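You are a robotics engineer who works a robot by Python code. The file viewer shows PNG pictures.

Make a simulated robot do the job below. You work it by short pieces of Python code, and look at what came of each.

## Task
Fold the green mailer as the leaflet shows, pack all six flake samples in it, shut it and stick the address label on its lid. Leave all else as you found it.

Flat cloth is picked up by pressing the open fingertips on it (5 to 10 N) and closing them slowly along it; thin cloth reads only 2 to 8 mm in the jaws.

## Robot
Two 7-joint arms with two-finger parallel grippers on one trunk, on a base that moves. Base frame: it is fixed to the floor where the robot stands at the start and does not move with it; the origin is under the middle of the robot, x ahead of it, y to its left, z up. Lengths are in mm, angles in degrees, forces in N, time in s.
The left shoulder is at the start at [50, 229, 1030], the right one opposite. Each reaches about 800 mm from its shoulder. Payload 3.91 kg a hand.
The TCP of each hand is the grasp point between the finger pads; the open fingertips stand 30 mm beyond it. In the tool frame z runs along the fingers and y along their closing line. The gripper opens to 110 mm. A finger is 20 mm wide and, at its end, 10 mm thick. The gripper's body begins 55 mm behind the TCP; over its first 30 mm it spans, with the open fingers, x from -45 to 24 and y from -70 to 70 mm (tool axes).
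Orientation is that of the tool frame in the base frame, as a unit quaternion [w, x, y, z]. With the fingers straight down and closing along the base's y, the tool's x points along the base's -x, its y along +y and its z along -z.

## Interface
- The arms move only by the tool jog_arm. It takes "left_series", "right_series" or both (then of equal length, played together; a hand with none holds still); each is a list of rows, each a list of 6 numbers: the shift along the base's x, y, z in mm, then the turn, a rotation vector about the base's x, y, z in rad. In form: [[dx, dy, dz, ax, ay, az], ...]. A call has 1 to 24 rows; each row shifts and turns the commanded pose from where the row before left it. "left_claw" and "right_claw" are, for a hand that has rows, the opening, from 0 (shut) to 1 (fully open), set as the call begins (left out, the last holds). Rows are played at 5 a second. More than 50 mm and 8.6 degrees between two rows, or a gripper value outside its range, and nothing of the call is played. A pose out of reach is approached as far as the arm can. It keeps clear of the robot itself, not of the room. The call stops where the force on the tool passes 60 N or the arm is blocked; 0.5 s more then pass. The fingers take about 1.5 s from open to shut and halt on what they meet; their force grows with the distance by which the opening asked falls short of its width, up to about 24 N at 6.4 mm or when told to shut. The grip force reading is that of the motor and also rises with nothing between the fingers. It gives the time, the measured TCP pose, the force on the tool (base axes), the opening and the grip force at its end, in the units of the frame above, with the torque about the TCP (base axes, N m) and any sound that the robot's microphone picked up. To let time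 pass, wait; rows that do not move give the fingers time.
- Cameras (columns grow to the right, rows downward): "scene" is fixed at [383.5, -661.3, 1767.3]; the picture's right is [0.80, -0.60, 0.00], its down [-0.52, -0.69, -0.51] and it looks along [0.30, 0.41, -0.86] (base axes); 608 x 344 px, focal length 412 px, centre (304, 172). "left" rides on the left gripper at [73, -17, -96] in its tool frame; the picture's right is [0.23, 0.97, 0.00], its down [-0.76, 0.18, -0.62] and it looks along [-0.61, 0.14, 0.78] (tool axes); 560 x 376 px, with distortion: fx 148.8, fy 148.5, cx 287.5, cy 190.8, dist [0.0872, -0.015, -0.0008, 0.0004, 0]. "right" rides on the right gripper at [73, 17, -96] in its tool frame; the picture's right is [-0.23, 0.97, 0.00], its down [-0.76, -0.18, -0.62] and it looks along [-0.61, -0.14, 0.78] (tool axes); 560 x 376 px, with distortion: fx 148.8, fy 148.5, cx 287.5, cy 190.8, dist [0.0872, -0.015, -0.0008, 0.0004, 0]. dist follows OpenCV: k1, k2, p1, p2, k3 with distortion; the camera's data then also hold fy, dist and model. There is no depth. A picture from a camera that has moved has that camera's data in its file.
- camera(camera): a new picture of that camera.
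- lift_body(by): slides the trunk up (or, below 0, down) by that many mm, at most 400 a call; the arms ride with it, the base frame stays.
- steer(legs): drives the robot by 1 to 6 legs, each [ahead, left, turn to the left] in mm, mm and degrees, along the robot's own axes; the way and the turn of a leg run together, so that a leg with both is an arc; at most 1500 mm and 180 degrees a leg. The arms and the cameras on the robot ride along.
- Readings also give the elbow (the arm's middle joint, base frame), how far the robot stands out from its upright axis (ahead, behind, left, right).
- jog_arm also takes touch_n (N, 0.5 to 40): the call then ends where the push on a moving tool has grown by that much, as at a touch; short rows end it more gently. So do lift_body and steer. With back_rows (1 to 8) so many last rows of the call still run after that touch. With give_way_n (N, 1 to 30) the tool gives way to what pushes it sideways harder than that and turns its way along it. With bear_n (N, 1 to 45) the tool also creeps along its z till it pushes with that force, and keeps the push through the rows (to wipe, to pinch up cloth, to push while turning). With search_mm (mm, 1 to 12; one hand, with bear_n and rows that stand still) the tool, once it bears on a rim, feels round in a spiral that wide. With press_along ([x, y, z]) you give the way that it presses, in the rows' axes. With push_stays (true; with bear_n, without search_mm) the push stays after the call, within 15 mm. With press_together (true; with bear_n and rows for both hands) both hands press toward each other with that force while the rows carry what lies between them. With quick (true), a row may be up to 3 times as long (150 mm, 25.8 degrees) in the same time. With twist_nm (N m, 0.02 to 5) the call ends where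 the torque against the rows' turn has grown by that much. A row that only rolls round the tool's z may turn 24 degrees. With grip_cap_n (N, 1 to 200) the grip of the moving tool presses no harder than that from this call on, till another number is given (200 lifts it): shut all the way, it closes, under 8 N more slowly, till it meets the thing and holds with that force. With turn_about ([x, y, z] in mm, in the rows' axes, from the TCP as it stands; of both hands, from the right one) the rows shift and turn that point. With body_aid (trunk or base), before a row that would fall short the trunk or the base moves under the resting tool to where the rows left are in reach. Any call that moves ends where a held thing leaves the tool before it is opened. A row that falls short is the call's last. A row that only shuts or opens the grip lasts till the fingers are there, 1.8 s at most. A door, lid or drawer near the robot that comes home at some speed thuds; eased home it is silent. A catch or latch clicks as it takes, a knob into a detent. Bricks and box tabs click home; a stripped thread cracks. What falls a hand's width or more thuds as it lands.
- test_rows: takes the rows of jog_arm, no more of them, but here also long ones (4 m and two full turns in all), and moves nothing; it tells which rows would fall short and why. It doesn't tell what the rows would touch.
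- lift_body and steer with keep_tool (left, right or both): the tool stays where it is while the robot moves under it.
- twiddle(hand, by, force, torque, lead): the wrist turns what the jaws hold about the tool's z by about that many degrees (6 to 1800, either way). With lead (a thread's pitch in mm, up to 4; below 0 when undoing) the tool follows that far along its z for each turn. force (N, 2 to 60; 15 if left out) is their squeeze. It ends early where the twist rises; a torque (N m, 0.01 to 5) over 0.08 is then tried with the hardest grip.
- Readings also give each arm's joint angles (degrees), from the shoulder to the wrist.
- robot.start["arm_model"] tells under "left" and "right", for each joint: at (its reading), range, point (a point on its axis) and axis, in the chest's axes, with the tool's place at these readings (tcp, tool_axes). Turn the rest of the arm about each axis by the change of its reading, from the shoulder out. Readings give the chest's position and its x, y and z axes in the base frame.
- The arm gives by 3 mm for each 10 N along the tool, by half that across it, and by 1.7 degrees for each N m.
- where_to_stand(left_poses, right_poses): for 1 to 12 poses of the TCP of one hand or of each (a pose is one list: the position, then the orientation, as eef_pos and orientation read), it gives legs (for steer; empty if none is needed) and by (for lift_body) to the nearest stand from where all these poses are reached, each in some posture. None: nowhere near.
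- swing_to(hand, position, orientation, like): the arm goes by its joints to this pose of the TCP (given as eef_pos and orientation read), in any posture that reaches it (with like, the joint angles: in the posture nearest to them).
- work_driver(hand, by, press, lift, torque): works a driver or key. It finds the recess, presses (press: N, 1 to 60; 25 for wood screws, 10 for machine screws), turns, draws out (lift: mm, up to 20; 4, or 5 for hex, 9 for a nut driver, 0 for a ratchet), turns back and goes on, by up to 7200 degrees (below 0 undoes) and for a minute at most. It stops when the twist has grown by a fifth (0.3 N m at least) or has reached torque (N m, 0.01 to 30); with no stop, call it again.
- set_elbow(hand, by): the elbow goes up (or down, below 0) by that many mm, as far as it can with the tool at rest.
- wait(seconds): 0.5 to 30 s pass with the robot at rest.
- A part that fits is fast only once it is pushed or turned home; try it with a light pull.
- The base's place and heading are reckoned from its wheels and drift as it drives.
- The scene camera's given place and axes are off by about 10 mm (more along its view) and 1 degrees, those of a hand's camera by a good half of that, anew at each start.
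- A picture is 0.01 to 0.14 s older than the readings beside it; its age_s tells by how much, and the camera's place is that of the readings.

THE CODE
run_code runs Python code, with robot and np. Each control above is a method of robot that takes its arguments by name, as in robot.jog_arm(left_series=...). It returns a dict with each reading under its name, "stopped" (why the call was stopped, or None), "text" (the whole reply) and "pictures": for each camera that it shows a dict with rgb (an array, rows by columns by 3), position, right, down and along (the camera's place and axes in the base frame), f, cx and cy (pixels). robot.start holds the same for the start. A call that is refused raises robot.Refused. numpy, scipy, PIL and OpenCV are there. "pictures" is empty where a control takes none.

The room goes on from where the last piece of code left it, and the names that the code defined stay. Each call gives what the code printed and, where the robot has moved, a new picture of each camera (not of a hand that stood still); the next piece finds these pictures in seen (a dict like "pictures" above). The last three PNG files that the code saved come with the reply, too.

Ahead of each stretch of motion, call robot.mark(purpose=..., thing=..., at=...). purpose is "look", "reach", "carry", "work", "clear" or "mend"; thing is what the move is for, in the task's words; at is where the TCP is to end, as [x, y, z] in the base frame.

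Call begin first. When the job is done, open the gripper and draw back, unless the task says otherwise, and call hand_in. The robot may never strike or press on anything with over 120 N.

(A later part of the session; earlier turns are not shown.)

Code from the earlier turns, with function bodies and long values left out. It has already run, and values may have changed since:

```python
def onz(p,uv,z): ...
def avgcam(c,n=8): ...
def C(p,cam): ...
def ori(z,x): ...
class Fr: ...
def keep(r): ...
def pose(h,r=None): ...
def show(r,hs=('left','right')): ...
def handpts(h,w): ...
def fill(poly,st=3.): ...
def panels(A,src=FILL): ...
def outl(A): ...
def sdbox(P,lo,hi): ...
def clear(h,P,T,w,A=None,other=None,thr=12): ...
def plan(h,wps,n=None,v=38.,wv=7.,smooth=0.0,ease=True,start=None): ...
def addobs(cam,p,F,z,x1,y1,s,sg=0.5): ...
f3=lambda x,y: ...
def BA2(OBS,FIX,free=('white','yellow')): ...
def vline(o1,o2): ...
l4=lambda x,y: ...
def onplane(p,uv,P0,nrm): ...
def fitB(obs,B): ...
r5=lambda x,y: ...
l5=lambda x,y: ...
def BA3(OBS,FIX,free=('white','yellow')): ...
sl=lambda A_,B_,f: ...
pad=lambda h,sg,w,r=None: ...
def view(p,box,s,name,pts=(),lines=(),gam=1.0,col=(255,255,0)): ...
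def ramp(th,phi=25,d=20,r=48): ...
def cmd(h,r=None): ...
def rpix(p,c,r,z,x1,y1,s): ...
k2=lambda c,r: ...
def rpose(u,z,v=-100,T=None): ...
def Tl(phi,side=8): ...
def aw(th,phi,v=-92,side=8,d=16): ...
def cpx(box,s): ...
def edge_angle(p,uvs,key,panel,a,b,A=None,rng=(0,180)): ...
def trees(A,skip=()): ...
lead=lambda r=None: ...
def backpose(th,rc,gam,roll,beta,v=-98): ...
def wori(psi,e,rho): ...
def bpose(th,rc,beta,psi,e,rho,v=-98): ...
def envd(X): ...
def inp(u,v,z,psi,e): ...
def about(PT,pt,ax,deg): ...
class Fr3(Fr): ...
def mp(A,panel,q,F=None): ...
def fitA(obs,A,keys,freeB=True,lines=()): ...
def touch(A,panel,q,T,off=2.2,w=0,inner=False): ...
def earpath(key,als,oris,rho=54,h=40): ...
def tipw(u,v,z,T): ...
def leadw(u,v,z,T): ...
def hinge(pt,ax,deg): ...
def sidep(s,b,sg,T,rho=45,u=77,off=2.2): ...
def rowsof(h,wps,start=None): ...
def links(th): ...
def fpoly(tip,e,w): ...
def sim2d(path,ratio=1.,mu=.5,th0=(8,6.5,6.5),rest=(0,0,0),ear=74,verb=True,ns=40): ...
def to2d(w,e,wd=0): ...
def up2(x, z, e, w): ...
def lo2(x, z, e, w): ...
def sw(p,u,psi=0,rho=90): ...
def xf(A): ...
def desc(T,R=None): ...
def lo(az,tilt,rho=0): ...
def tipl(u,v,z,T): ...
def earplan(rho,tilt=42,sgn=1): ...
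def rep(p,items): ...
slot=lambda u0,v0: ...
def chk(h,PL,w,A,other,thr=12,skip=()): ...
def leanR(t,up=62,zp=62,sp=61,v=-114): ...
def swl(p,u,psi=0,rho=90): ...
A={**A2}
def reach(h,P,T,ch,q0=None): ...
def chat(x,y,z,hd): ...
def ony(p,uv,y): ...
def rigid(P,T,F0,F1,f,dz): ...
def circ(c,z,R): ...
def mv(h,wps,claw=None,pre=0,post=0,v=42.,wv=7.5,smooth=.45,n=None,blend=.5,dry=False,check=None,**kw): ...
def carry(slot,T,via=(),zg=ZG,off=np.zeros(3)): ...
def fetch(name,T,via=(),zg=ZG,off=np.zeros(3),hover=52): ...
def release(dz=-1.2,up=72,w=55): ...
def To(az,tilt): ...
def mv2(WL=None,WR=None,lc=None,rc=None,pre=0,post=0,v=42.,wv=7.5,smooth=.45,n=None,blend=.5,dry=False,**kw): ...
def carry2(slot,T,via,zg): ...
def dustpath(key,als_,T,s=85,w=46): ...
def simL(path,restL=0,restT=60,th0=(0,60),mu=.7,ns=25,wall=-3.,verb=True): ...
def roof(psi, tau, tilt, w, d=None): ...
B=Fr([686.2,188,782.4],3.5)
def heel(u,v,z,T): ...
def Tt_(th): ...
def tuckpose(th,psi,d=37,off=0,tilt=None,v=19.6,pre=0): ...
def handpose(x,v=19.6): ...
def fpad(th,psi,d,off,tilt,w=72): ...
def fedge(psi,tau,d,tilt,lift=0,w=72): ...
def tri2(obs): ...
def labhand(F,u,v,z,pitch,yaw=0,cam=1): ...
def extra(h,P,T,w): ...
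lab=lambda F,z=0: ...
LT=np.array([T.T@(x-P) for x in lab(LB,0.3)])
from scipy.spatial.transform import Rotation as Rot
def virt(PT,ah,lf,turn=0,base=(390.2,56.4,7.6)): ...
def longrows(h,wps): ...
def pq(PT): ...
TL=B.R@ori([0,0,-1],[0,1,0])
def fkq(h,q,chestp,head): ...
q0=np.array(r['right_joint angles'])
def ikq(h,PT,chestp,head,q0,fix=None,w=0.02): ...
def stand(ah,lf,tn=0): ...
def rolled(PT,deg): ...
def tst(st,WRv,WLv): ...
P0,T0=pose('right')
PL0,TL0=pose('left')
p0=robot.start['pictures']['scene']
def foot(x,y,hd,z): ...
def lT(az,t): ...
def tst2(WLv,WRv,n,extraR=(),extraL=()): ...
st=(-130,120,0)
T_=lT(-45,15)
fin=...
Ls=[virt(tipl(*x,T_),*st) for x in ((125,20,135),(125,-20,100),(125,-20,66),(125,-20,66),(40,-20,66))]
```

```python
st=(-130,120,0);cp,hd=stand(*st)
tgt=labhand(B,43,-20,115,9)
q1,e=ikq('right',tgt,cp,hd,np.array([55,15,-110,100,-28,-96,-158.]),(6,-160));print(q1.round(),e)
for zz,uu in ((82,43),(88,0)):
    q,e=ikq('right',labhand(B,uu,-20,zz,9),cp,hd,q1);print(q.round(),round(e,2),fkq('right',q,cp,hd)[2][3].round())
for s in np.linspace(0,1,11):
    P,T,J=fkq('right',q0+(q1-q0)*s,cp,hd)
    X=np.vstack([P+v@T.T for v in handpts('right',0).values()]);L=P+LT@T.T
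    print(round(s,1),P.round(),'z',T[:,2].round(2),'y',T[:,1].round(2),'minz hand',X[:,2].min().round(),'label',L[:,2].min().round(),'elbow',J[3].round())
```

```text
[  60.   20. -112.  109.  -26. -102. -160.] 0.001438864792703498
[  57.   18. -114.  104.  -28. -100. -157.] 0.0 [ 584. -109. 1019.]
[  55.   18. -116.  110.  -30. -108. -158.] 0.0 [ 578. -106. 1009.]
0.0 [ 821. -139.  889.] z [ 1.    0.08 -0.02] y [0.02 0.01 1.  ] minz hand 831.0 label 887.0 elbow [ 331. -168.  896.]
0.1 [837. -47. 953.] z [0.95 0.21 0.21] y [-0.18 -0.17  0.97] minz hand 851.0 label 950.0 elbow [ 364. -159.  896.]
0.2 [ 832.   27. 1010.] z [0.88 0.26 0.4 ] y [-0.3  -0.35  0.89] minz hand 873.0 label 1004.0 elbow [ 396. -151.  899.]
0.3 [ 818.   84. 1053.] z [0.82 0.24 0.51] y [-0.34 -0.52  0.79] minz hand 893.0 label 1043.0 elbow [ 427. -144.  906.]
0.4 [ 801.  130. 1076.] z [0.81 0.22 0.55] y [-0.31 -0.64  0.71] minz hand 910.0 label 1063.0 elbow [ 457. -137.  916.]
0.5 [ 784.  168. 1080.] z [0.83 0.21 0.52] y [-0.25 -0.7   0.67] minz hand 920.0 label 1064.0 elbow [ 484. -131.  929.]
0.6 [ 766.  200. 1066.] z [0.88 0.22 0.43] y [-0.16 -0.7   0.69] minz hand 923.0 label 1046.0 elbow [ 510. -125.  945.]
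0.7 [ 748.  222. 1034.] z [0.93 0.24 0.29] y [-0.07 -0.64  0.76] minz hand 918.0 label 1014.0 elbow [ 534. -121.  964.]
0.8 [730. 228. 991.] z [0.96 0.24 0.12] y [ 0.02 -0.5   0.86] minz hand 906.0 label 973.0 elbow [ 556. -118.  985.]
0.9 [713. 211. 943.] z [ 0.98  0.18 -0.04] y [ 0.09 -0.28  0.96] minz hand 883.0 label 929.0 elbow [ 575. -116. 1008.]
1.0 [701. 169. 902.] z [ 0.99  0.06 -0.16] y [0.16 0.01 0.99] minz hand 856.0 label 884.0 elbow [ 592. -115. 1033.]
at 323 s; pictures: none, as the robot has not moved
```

```python
T_=lT(-50,20)
res=[]
for tn in (0,-12,-24,-34):
  for ah in (-110,-150,-190,-230):
    for lf in (150,220,290,360):
      st=(ah,lf,tn);cp,hd=stand(*st);kn=Fr([cp[0],cp[1],0],hd).p(190,218,0)
      if kn[0]>505: continue
      fin=[virt(w,*st) for w in (labhand(B,43,-20,105,9),labhand(B,43,-20,82,9),labhand(B,43,-20,82,9),labhand(B,0,-20,88,9),labhand(B,0,-100,120,9))]
      Ls=[virt(tipl(*x,T_),*st) for x in ((125,20,135),(125,-20,100),(125,-20,66),(125,-20,66),(40,-20,66))]
      try: mx,t=tst2([Ls[0]],[fin[0]],12,fin[1:],Ls[1:])
      except Exception as ex: t=str(ex)
      print(st,cp[:2].round(),'OK' if 'every row' in t else ('L' if 'left hand would' in t else '')+('R' if 'right hand would' in t else ''),t[t.find('row'):][:60] if 'every' not in t else '')
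```

```text
(-110, 150, 0) [264. 190.] R row 5, 6, 7, 8, 9, 10, 11, 12, 13, 14, 15, 16 (row 5: the ar
(-110, 220, 0) [255. 260.] R row 6, 7, 8, 9, 10, 11, 12, 13, 14, 15, 16 (row 6: the arm w
(-110, 290, 0) [245. 329.] LR row 13, 14, 15 (row 13: joint 2 at its end (1 is at the shou
(-110, 360, 0) [236. 398.] L row 11, 12, 13, 14, 15, 16 (row 11: joint 2 at its end (1 is
(-150, 150, 0) [224. 185.] R row 5, 6, 7, 8, 9, 10, 11, 12, 13, 14, 15, 16 (row 5: the ar
(-150, 220, 0) [215. 254.] R row 6, 7, 8, 9, 10, 11, 12, 13, 14, 15, 16 (row 6: the arm w
(-150, 290, 0) [206. 324.] LR row 12, 13, 14, 15, 16 (row 12: joint 2 at its end (1 is at 
(-150, 360, 0) [196. 393.] L row 10, 11, 12, 13, 14, 15, 16 (row 10: joint 2 at its end (
(-190, 150, 0) [185. 180.] R row 5, 6, 7, 8, 9, 10, 11, 12, 13, 14, 15, 16 (row 5: the ar
(-190, 220, 0) [175. 249.] LR row 13, 14, 15 (row 13: joint 2 at its end (1 is at the shou
(-190, 290, 0) [166. 318.] LR row 11, 12, 13, 14, 15, 16 (row 11: joint 2 at its end (1 is
(-190, 360, 0) [157. 388.] L row 10, 11, 12, 13, 14, 15, 16 (row 10: joint 2 at its end (
(-230, 150, 0) [145. 174.] LR row 13, 14, 15 (row 13: the arm is stretched; short by 50.0 
(-230, 220, 0) [136. 244.] LR row 11, 12, 13, 14, 15, 16 (row 11: joint 2 at its end (1 is
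(-230, 290, 0) [126. 313.] LR row 10, 11, 12, 13, 14, 15, 16 (row 10: joint 2 at its end (
(-230, 360, 0) [117. 383.] L row 9, 10, 11, 12, 13, 14, 15, 16 (row 9: joint 2 at its end
(-110, 150, -12) [264. 190.] R row 5, 6, 7, 8, 9, 10, 11, 12, 13, 14, 15, 16 (row 5: the ar
(-110, 220, -12) [255. 260.] R row 6, 7, 8, 9, 10, 11, 12, 13, 14, 15, 16 (row 6: the arm w
(-110, 290, -12) [245. 329.] R row 9, 10, 11, 12, 13, 14, 15, 16 (row 9: the arm would meet
(-110, 360, -12) [236. 398.] L row 13, 14, 15 (row 13: joint 2 at its end (1 is at the shou
(-150, 150, -12) [224. 185.] R row 5, 6, 7, 8, 9, 10, 11, 12, 13, 14, 15, 16 (row 5: the ar
(-150, 220, -12) [215. 254.] R row 6, 7, 8, 9, 10, 11, 12, 13, 14, 15, 16 (row 6: the arm w
(-150, 290, -12) [206. 324.] R row 8, 9, 10, 11, 12, 13, 14, 15, 16 (row 8: the arm would m
(-150, 360, -12) [196. 393.] L row 13, 14, 15, 16 (row 13: joint 2 at its end (1 is at the 
(-190, 150, -12) [185. 180.] R row 5, 6, 7, 8, 9, 10, 11, 12, 13, 14, 15, 16 (row 5: the ar
(-190, 220, -12) [175. 249.] R row 6, 7, 8, 9, 10, 11, 12, 13, 14, 15, 16 (row 6: the arm w
(-190, 290, -12) [166. 318.] LR row 13, 14, 15 (row 13: the arm is stretched; short by 14.0 
(-190, 360, -12) [157. 388.] LR row 11, 12, 13, 14, 15, 16 (row 11: joint 2 at its end (1 is
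(-230, 150, -12) [145. 174.] R row 5, 6, 7, 8, 9, 10, 11, 12, 13, 14, 15, 16 (row 5: the ar
(-230, 220, -12) [136. 244.] LR row 14, 15 (row 14: joint 4 at its end (1 is at the shoulder
(-230, 290, -12) [126. 313.] LR row 12, 13, 14, 15, 16 (row 12: the arm is stretched; short 
(-230, 360, -12) [117. 383.] LR row 10, 11, 12, 13, 14, 15, 16 (row 10: joint 2 at its end (
(-110, 220, -24) [255. 260.] R row 6, 7, 8, 9, 10, 11, 12, 13, 14, 15, 16 (row 6: the arm w
(-110, 290, -24) [245. 329.] R row 8, 9, 10, 11, 12, 13, 14, 15, 16 (row 8: the arm would m
(-110, 360, -24) [236. 398.] OK 
(-150, 150, -24) [224. 185.] R row 5, 6, 7, 8, 9, 10, 11, 12, 13, 14, 15, 16 (row 5: the ar
(-150, 220, -24) [215. 254.] R row 6, 7, 8, 9, 10, 11, 12, 13, 14, 15, 16 (row 6: the arm w
(-150, 290, -24) [206. 324.] R row 8, 9, 10, 11, 12, 13, 14, 15, 16 (row 8: the arm would m
(-150, 360, -24) [196. 393.] R row 11, 12, 13, 14 (row 11: the arm would meet the robot's b
(-190, 150, -24) [185. 180.] R row 5, 6, 7, 8, 9, 10, 11, 12, 13, 14, 15, 16 (row 5: the ar
(-190, 220, -24) [175. 249.] R row 6, 7, 8, 9, 10, 11, 12, 13, 14, 15, 16 (row 6: the arm w
(-190, 290, -24) [166. 318.] R row 7, 8, 9, 10, 11, 12, 13, 14, 15, 16 (row 7: the arm woul
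(-190, 360, -24) [157. 388.] LR row 13, 14, 15 (row 13: the arm is stretched; short by 9.0 m
(-230, 150, -24) [145. 174.] R row 5, 6, 7, 8, 9, 10, 11, 12, 13, 14, 15, 16 (row 5: the ar
(-230, 220, -24) [136. 244.] R row 6, 7, 8, 9, 10, 11, 12, 13, 14, 15, 16 (row 6: the arm w
(-230, 290, -24) [126. 313.] R row 7, 8, 9, 10, 11, 12, 13, 14, 15, 16 (row 7: the arm woul
(-230, 360, -24) [117. 383.] LR row 12, 13, 14, 15, 16 (row 12: joint 4 at its end (1 is at 
(-110, 360, -34) [236. 398.] R row 11, 12, 13, 14 (row 11: the arm would meet the robot's b
(-150, 150, -34) [224. 185.] R row 5, 6, 7, 8, 9, 10, 11, 12, 13, 14, 15, 16 (row 5: the ar
(-150, 220, -34) [215. 254.] R row 6, 7, 8, 9, 10, 11, 12, 13, 14, 15, 16 (row 6: the arm w
(-150, 290, -34) [206. 324.] R row 7, 8, 9, 10, 11, 12, 13, 14, 15, 16 (row 7: the arm woul
(-150, 360, -34) [196. 393.] R row 10, 11, 12, 13, 14, 15 (row 10: the arm would meet the r
(-190, 150, -34) [185. 180.] R row 5, 6, 7, 8, 9, 10, 11, 12, 13, 14, 15, 16 (row 5: the ar
(-190, 220, -34) [175. 249.] R row 6, 7, 8, 9, 10, 11, 12, 13, 14, 15, 16 (row 6: the arm w
(-190, 290, -34) [166. 318.] R row 7, 8, 9, 10, 11, 12, 13, 14, 15, 16 (row 7: the arm woul
(-190, 360, -34) [157. 388.] R row 10, 11, 12, 13, 14, 15 (row 10: the arm would meet the r
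(-230, 150, -34) [145. 174.] R row 5, 6, 7, 8, 9, 10, 11, 12, 13, 14, 15, 16 (row 5: the ar
(-230, 220, -34) [136. 244.] R row 5, 6, 7, 8, 9, 10, 11, 12, 13, 14, 15, 16 (row 5: the ar
(-230, 290, -34) [126. 313.] R row 6, 7, 8, 9, 10, 11, 12, 13, 14, 15, 16 (row 6: the arm w
(-230, 360, -34) [117. 383.] R row 9, 10, 11, 12, 13, 14, 15 (row 9: the arm would meet the
at 323 s; pictures: scene
```

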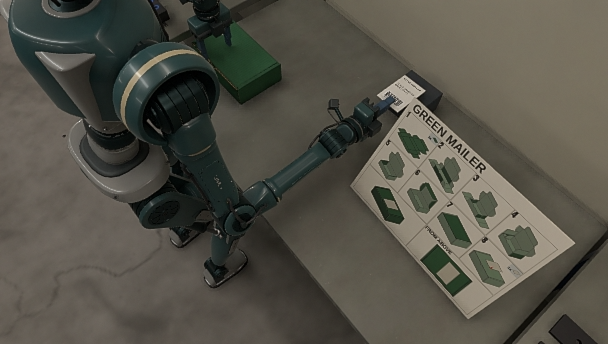

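```python
T_=lT(-52,25)
for tn in (-10,-16,-22,-28):
  for ah in (-90,-115,-140):
    s=''
    for lf in (330,360,390,420):
      st=(ah,lf,tn);cp,hd=stand(*st);kn=Fr([cp[0],cp[1],0],hd).p(190,218,0)
      fin=[virt(w,*st) for w in (labhand(B,43,-20,105,9),labhand(B,43,-20,80,9),labhand(B,43,-20,80,9),labhand(B,-10,-20,88,9),labhand(B,-10,-100,120,9))]
      Ls=[virt(tipl(*x,T_),*st) for x in ((125,20,135),(128,-20,100),(128,-20,64),(128,-50,64),(30,-50,64))]
      mx,t=tst2([Ls[0]],[fin[0]],12,fin[1:],Ls[1:])
      s+=' | %d %-2s k%d'%(lf,'OK' if 'every row' in t else ('L' if 'left hand would' in t else '')+('R' if 'right hand would' in t else ''),kn[0])
    print(tn,ah,s)
```

```text
-10 -90  | 330 R  k458 | 360 L  k454 | 390 L  k450 | 420 L  k446
-10 -115  | 330 LR k433 | 360 L  k429 | 390 L  k425 | 420 L  k421
-10 -140  | 330 LR k408 | 360 L  k404 | 390 L  k400 | 420 L  k396
-16 -90  | 330 R  k479 | 360 OK k475 | 390 L  k471 | 420 L  k467
-16 -115  | 330 R  k454 | 360 L  k450 | 390 L  k446 | 420 L  k442
-16 -140  | 330 R  k429 | 360 L  k425 | 390 L  k421 | 420 L  k417
-22 -90  | 330 R  k497 | 360 OK k493 | 390 OK k489 | 420 L  k485
-22 -115  | 330 R  k473 | 360 OK k469 | 390 OK k465 | 420 L  k461
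-22 -140  | 330 R  k448 | 360 R  k444 | 390 L  k440 | 420 L  k436
-28 -90  | 330 R  k513 | 360 OK k509 | 390 OK k505 | 420 OK k501
-28 -115  | 330 R  k488 | 360 R  k484 | 390 OK k480 | 420 OK k476
-28 -140  | 330 R  k464 | 360 R  k460 | 390 OK k456 | 420 L  k452
at 323 s; pictures: scene
```

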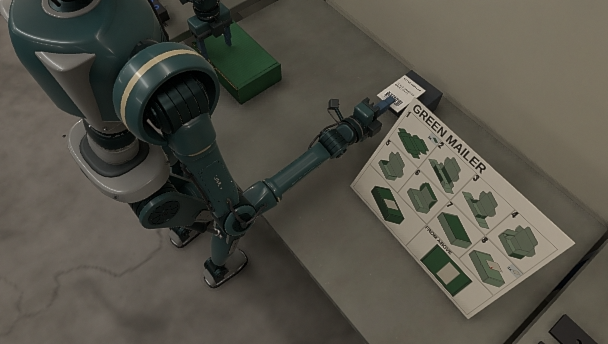

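```python
st=(-105,380,-24)
print(robot.test_rows(left_series=rowsof('left',[virt(pose('left'),-70,30,0),virt(pose('left'),-95,200,-12),virt(pose('left'),*st)]))['text'][:200])
th=np.radians(-24);d=np.array([-105+70,380-30.]);c,s=np.cos(-th/2),np.sin(-th/2)
leg=np.array([c*d[0]-s*d[1],s*d[0]+c*d[1]])/np.sinc(th/2/np.pi);print(leg)
pl_before=C(avgcam('left',8),'left');ps_before=avgcam('scene',8)
robot.mark(purpose='carry',thing='address label',at=[640,-87,888])
r=keep(robot.steer(legs=[[-70,30,0],[float(leg[0]),float(leg[1]),-24]],keep_tool='left'));show(r,['left','right'])
CMD={'right':pose('right'),'left':pose('left')}
```

```text
every row is in reach
[-107.79  337.54]
t 332.1 stopped: None | chest [235.7, 408.2, 1187.5] [238.9, 410.0, -16.2]
 l tcp [709.3 201.6 901.6] tipB [23.89 12.08 89.2 ] F [0.6, -0.4, 0.0] M [-0.01, 0.03, -0.03] w 71.7 g 0.0 q [77, -4, -87, 57, 76, -86, -9]
 r tcp [638.1 -94.6 889.2] tipB [ -37.61 -290.76  106.08] F [0.0, -0.7, 0.2] M [0.01, 0.01, -0.01] w 0.0 g 23.2 q [-6, 19, 7, 98, -147, 5, -104]
  ['stops so far: 1']
at 332 s; pictures: scene, right, left
```

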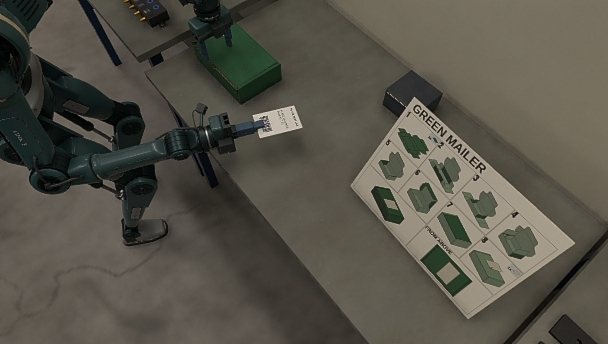

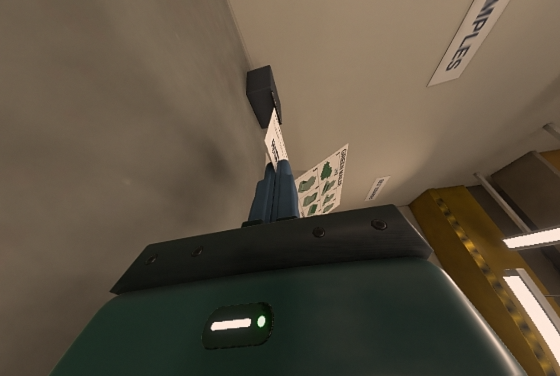

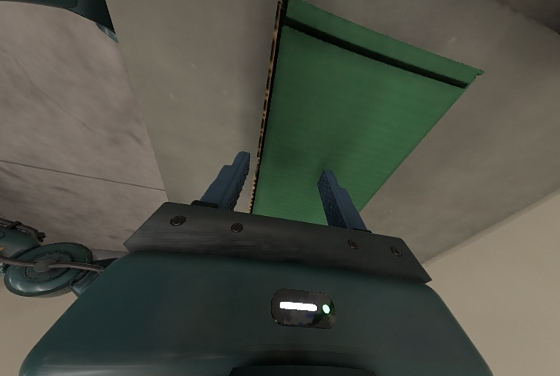

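```python
pl=C(avgcam('left',8),'left');ps=avgcam('scene',8)
def top(F,z=70): return [[F.p(a,b,z) for a,b in((-1.5,123),(153.5,123),(153.5,-123),(-1.5,-123),(-1.5,123))],[F.p(-1.5,105,z),F.p(153.5,105,z)]]
view(pl_before,(200,0,520,260),3,'l0.png',lines=top(B),gam=.7)
view(pl,(200,0,520,260),3,'l1.png',lines=top(B),gam=.7)
view(ps,(170,0,330,150),6,'s1.png',gam=.7)
print(A)
```

```text
{'front': 86, 'back': 93, 'lid': 88, 'beR': 90, 'feR': 90, 'sideR': 90, 'inR': 180, 'dsR': 0, 'beL': 90, 'feL': 90, 'sideL': 90, 'inL': 180, 'dustL': 96, 'dustR': 95, 'tuck': 88}
at 332 s; pictures: l0.png, l1.png, s1.png
```

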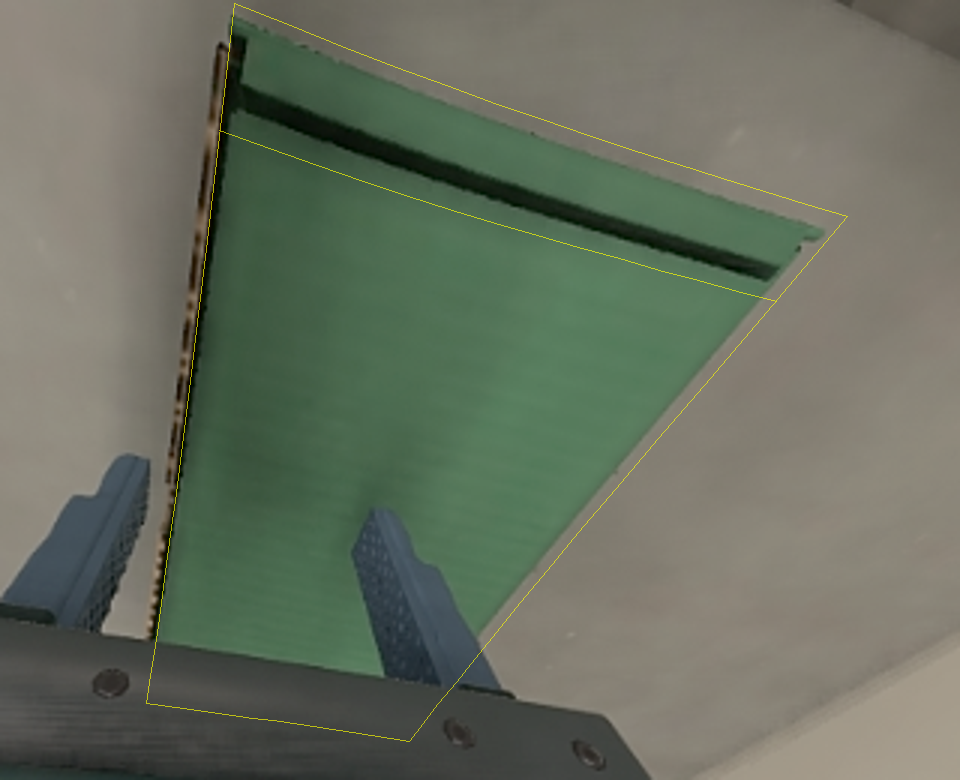

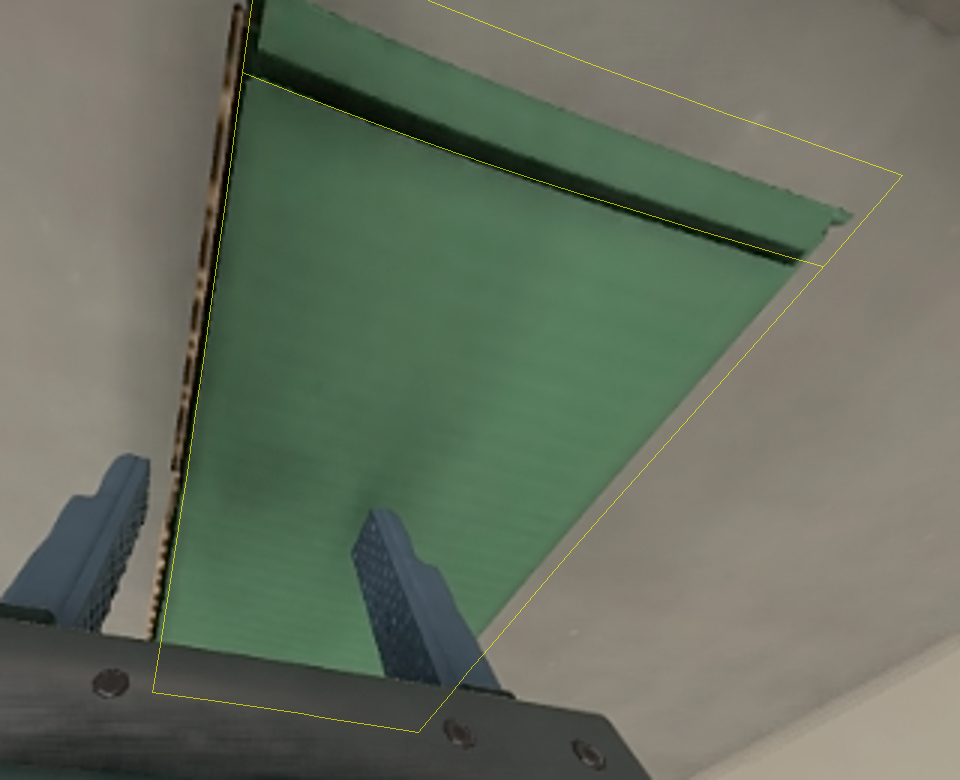

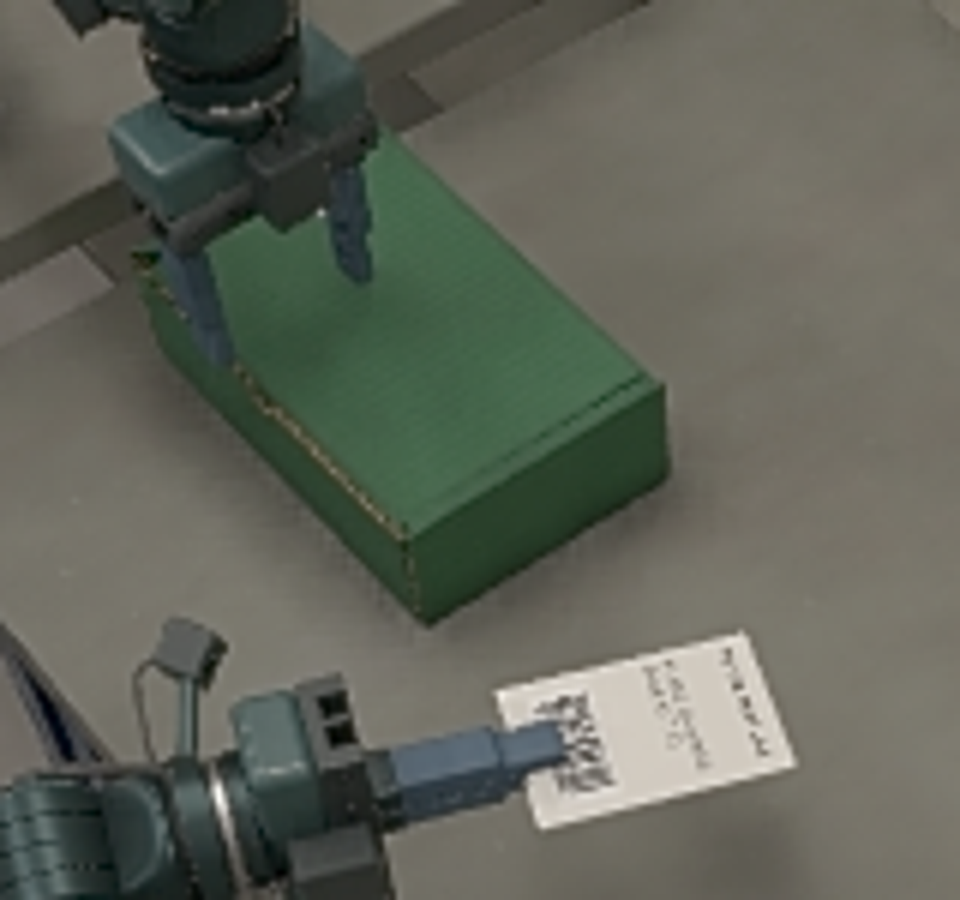

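```python
f3=lambda x,y:((x+.5)/3+200-.5,(y+.5)/3-.5)
pb=dict(bl=(823,235),lf=(243,112),lb=(768,282),fl=(230,20),fw1=(222,45),fw2=(153,636),bk=(482,636))
pa=dict(bl=(853,215),lf=(252,82),lb=(797,265),fw1=(238,8),fw2=(154,636),bk=(484,636))
for nm,p,d in (('before',pl_before,pb),('after',pl,pa)):
    for k,x in d.items(): print(nm,k,B.inv(onz(p,f3(*x),782.4+(69 if k not in('lf',) else 66))).round(1))
```

```text
before bl [152.6 119.   69. ]
before lf [  3.2 109.4  66. ]
before lb [148.7 108.2  69. ]
before fl [ -1.9 120.8  69. ]
before fw1 [ -3.  117.2  69. ]
before fw2 [ -2.7 -70.8  69. ]
before bk [150.3 -33.6  69. ]
after bl [151.4 114.9  69. ]
after lf [  0.8 104.7  66. ]
after lb [148.2 104.   69. ]
after fw1 [ -4.1 113.1  69. ]
after fw2 [ -4.6 -81.1  69. ]
after bk [148.8 -42.1  69. ]
at 332 s; pictures: none, as the robot has not moved
```

```python
B0=B;B=Fr(B0.p(-3,-6.5,0),3.6)
T_=lT(-52,25)
H=labhand(B,43,-20,101,9)
P0,T0=pose('right');PL0,TL0=pose('left')
via=(P0*.45+H[0]*.55+[-8,0,8],Rot.from_rotvec(.6*Rot.from_matrix(H[1]@T0.T).as_rotvec()).as_matrix()@T0)
Lw=tipl(128,22,125,T_)
Lv=(PL0*.4+Lw[0]*.6+[0,0,14],Rot.from_rotvec(.5*Rot.from_matrix(T_@TL0.T).as_rotvec()).as_matrix()@TL0)
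PLs=mv2([Lv,Lw],[via,H],n=11,dry=True)
from scipy.spatial.distance import cdist
for (Pl,Tl),(Pr,Tr) in zip(PLs['left'],PLs['right']):
    XL=np.vstack([Pl+v@Tl.T for v in handpts('left',40).values()]);XR=np.vstack([Pr+v@Tr.T for v in handpts('right',0).values()])
    Lb=np.array([Pr+Tr@[x,0,z] for x in np.linspace(-38,38,9) for z in np.linspace(7,120,12)])
    bx=lambda X:sdbox(B.inv(X),[-2,-123,0],[154,123,71]).min()
    print(round(cdist(XL,XR).min()),round(cdist(XL,Lb).min()),round(bx(XR)),round(bx(Lb)),round(bx(XL)),round(XR[:,2].min()-780))
```

```text
11 every row is in reach
159 226 112 129 18 52
155 217 110 116 21 54
146 200 109 92 27 57
139 184 89 68 32 60
134 169 64 48 37 62
131 144 42 36 42 65
129 118 29 29 44 66
126 92 28 27 45 66
103 67 23 24 44 65
82 43 21 21 44 64
65 27 19 17 43 63
59 25 18 16 43 62
at 332 s; pictures: scene
```

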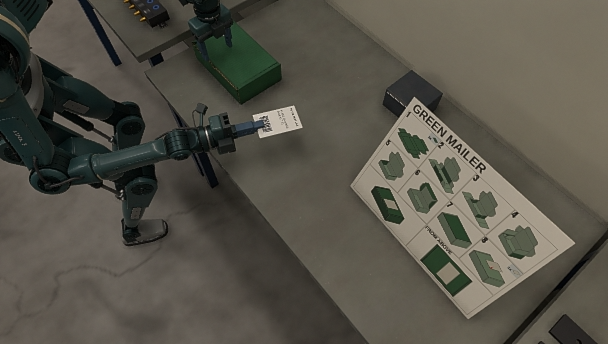

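```python
robot.mark(purpose='carry',thing='address label',at=H[0].round().tolist())
r=mv2([Lv,Lw],[via,H],lc=0,n=11,post=1)
pr=C(avgcam('right',8),'right');pl=C(avgcam('left',8),'left');ps=avgcam('scene',10)
P,T=pose('right');LW=[P+T@x for x in LT];print(B.inv(np.array(LW)).round(1))
view(pr,(120,30,440,290),3,'r1.png',lines=top(B)+[LW],gam=.7)
view(pl,(100,0,460,290),3,'l1.png',lines=top(B)+[LW],gam=.7)
view(ps,(170,0,310,130),7,'s1.png',gam=.7)
```

```text
t 335.0 stopped: None | chest [237.0, 409.0, 1179.4] [238.9, 410.0, -16.2]
 l tcp [801.7 222.7 934.5] tipB [128.26  23.94 124.89] F [-1.1, 1.4, 0.3] M [0.01, 0.02, 0.02] w 0.0 g 16.6 q [77, 10, -83, 69, 65, -67, -13]
 r tcp [698.2 161.8 889.2] tipB [ 42.97 -20.47 102.1 ] F [0.5, 0.7, 0.4] M [-0.01, -0.02, 0.03] w 0.0 g 23.3 q [-5, -2, -9, 108, -155, 25, -118]
  ["left joints allow a turn about the tool's z of: [160.0, -220.0]", "right joints allow a turn about the tool's z of: [0.0, -70.0]", 'stops so far: 1']
   err left [ 0.1  1.9 -0.1]
   err right [-0.  -0.4  1.1]
[[ 20.2  17.2 104.6]
 [132.4  16.9  88.9]
 [132.3 -58.5  89.7]
 [ 20.1 -58.2 105.4]
 [ 20.2  17.2 104.6]]
at 335 s; pictures: scene, right, left, r1.png, l1.png, s1.png
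```

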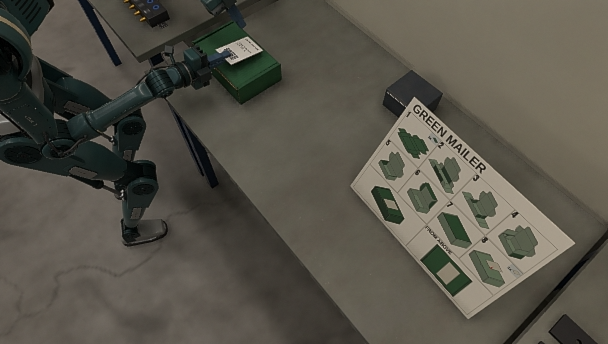

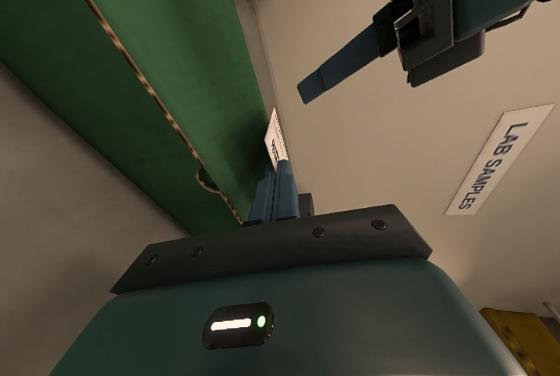

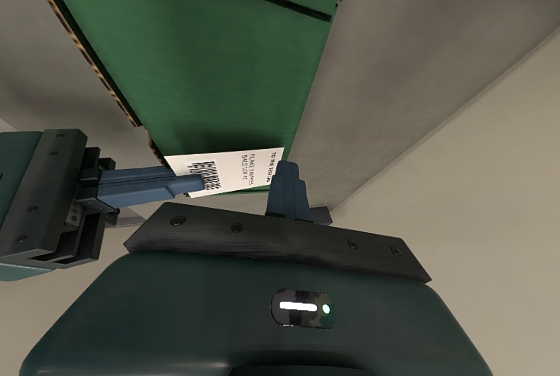

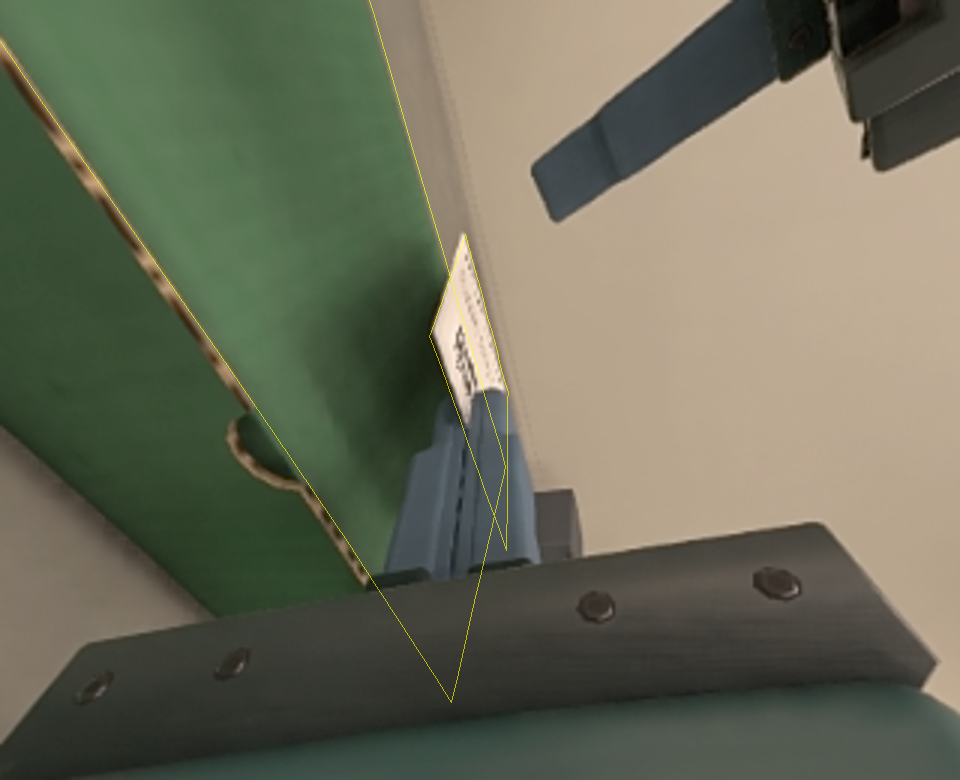

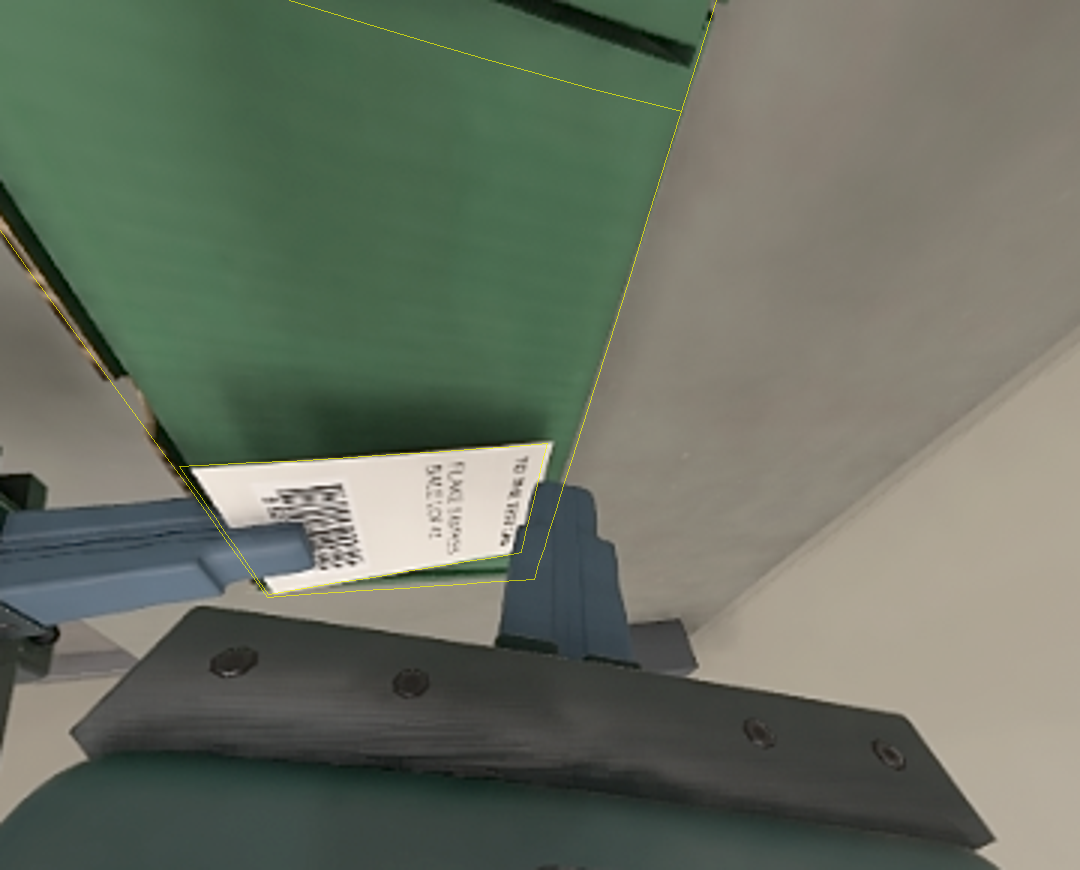

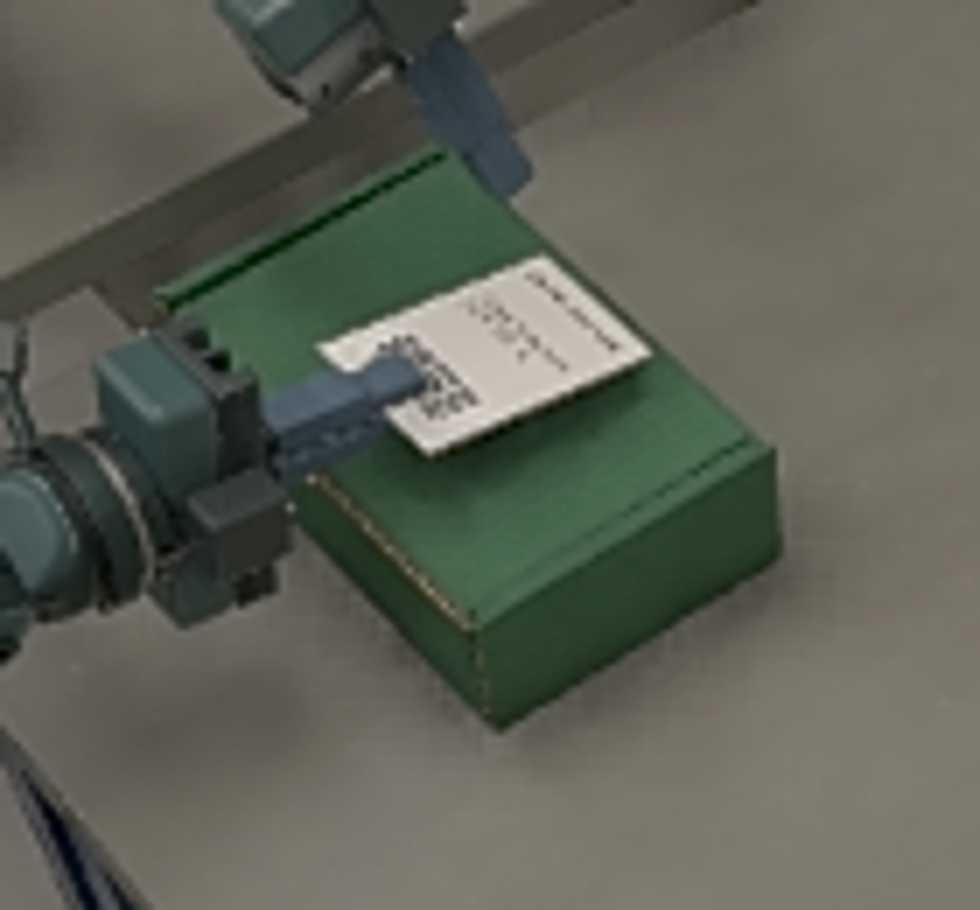

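```python
fl=lambda x,y:((x+.5)/3+100-.5,(y+.5)/3-.5);fr=lambda x,y:((x+.5)/3+120-.5,(y+.5)/3+30-.5)
for nm,a,b in (('notchL',(108,378),(247,412)),('notchR',(159,437),(302,487)),('lab near-left',(190,466),(431,336)),('lab far-left',(553,441),(464,233))):
    try: X=tri2(pl,fl(*a),pr,fr(*b));print(nm,B.inv(X[0] if isinstance(X,tuple) else X).round(1),X[1] if isinstance(X,tuple) else '')
    except Exception as e: print(e)
for nm,a in (('notchL',(108,378)),('notchR',(159,437)),('lidLB',(690,67)),('back',(575,425)),('back',(650,200)),('right',(450,577)),('front',(3,222))): print(nm,B.inv(onz(pl,fl(*a),782.4+69)).round(1))
for nm,a in (('notchL',(247,412)),('notchR',(302,487))): print(nm,B.inv(onz(pr,fr(*a),782.4+69)).round(1))
for nm,a in (('nl',(190,466)),('nr',(273,594))): print(nm,B.inv(onz(pl,fl(*a),782.4+105)).round(1))
print(B.inv(onz(pl,fl(553,441),782.4+89)).round(1))
# scene, relative to the box's own corners
fs=lambda x,y:((x+.5)/7+170-.5,(y+.5)/7-.5)
cs=np.array([onz(ps,fs(*x),852) for x in ((155,293),(447,146),(777,449),(477,627))]);print(B.inv(cs).round(1))
ls=np.array([onz(ps,fs(*x),782.4+z) for x,z in (((315,346),105),((545,254),89),((654,352),89.5),((431,457),105))]);print(B.inv(ls).round(1))
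print(B.inv(ls).mean(0)-B.inv(cs).mean(0))
```

```text
tri2() takes 1 positional argument but 4 were given
tri2() takes 1 positional argument but 4 were given
tri2() takes 1 positional argument but 4 were given
tri2() takes 1 positional argument but 4 were given
notchL [-2.  16.6 69. ]
notchR [ 0.1 -6.5 69. ]
lidLB [153.  111.6  69. ]
back [150.8   8.8  69. ]
back [153.2  87.4  69. ]
right [  98.3 -115.8   69. ]
front [-0.3 57.1 69. ]
notchL [-3.3 15.8 69. ]
notchR [-2.7 -6.1 69. ]
nl [ 22.9  17.7 105. ]
nr [ 21.7 -60.  105. ]
[135.  18.  89.]
[[ 38.9 187.7  69.6]
 [197.4 182.8  69.6]
 [192.9 -71.3  69.6]
 [ 33.1 -69.8  69.6]]
[[ 58.5  76.2 105. ]
 [177.4  74.2  89. ]
 [176.6  -7.2  89.5]
 [ 58.5  -9.9 105. ]]
[  2.19 -24.04  27.53]
at 335 s; pictures: none, as the robot has not moved
```

```python
cor=np.array([[x,y,30] for x in(-9,9) for y in(-9,9)],float)
def lowc(T): 
    X=cor@T.T;return cor[np.argmin(X[:,2])]
print(B.R.T@(T_@lowc(T_)-T_@[0,0,30]), (cor@T_.T)[:,2])
def padl(u,v,z,T): return B.p(u,v,z)-T@lowc(T),T
CMD={'right':pose('right'),'left':pose('left')}
R1=labhand(B,41,-16.3,92,9);R2=labhand(B,41,-16.3,82.5,9)
L1=padl(121,-2,104,T_);L2=padl(121,-14,83,T_)
robot.mark(purpose='carry',thing='address label',at=R2[0].round().tolist())
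r=mv2([L1,L2],[R1,R2],n=7,post=1,touch_n=2.5)
pr=C(avgcam('right',8),'right');pl=C(avgcam('left',8),'left');ps=avgcam('scene',10)
P,T=pose('right');LW=[P+T@x for x in LT];print(B.inv(np.array(LW)).round(1))
view(pr,(180,60,380,260),5,'r1.png',lines=[LW],gam=.7)
view(pl,(100,40,400,260),4,'l1.png',lines=[LW],gam=.7)
view(ps,(170,0,310,130),7,'s1.png',gam=.7)
```

```text
[-7.82  8.49 -5.36] [-26.79 -21.82 -32.55 -27.59]
t 337.9 stopped: None | chest [237.0, 408.9, 1179.4] [238.9, 410.0, -16.2]
 l tcp [803.4 175.5 898.6] tipB [126.95 -23.23  88.96] F [-0.2, -0.2, 0.7] M [0.0, -0.01, 0.02] w 0.0 g 17.4 q [75, 0, -84, 53, 64, -63, -17]
 r tcp [696.3 164.2 871.2] tipB [ 41.23 -17.92  84.13] F [0.3, -0.8, -0.5] M [0.0, 0.0, -0.03] w 0.0 g 23.0 q [-6, -1, -10, 106, -154, 22, -119]
  ["left joints allow a turn about the tool's z of: [160.0, -210.0]", "right joints allow a turn about the tool's z of: [0.0, -70.0]", 'stops so far: 1']
   err left [-1.8 -1.   0.6]
   err right [ 0.3 -1.6  1.6]
[[ 18.4  19.7  86.7]
 [130.6  19.5  71. ]
 [130.7 -55.9  71.8]
 [ 18.4 -55.7  87.4]
 [ 18.4  19.7  86.7]]
at 338 s; pictures: scene, right, left, r1.png, l1.png, s1.png
```

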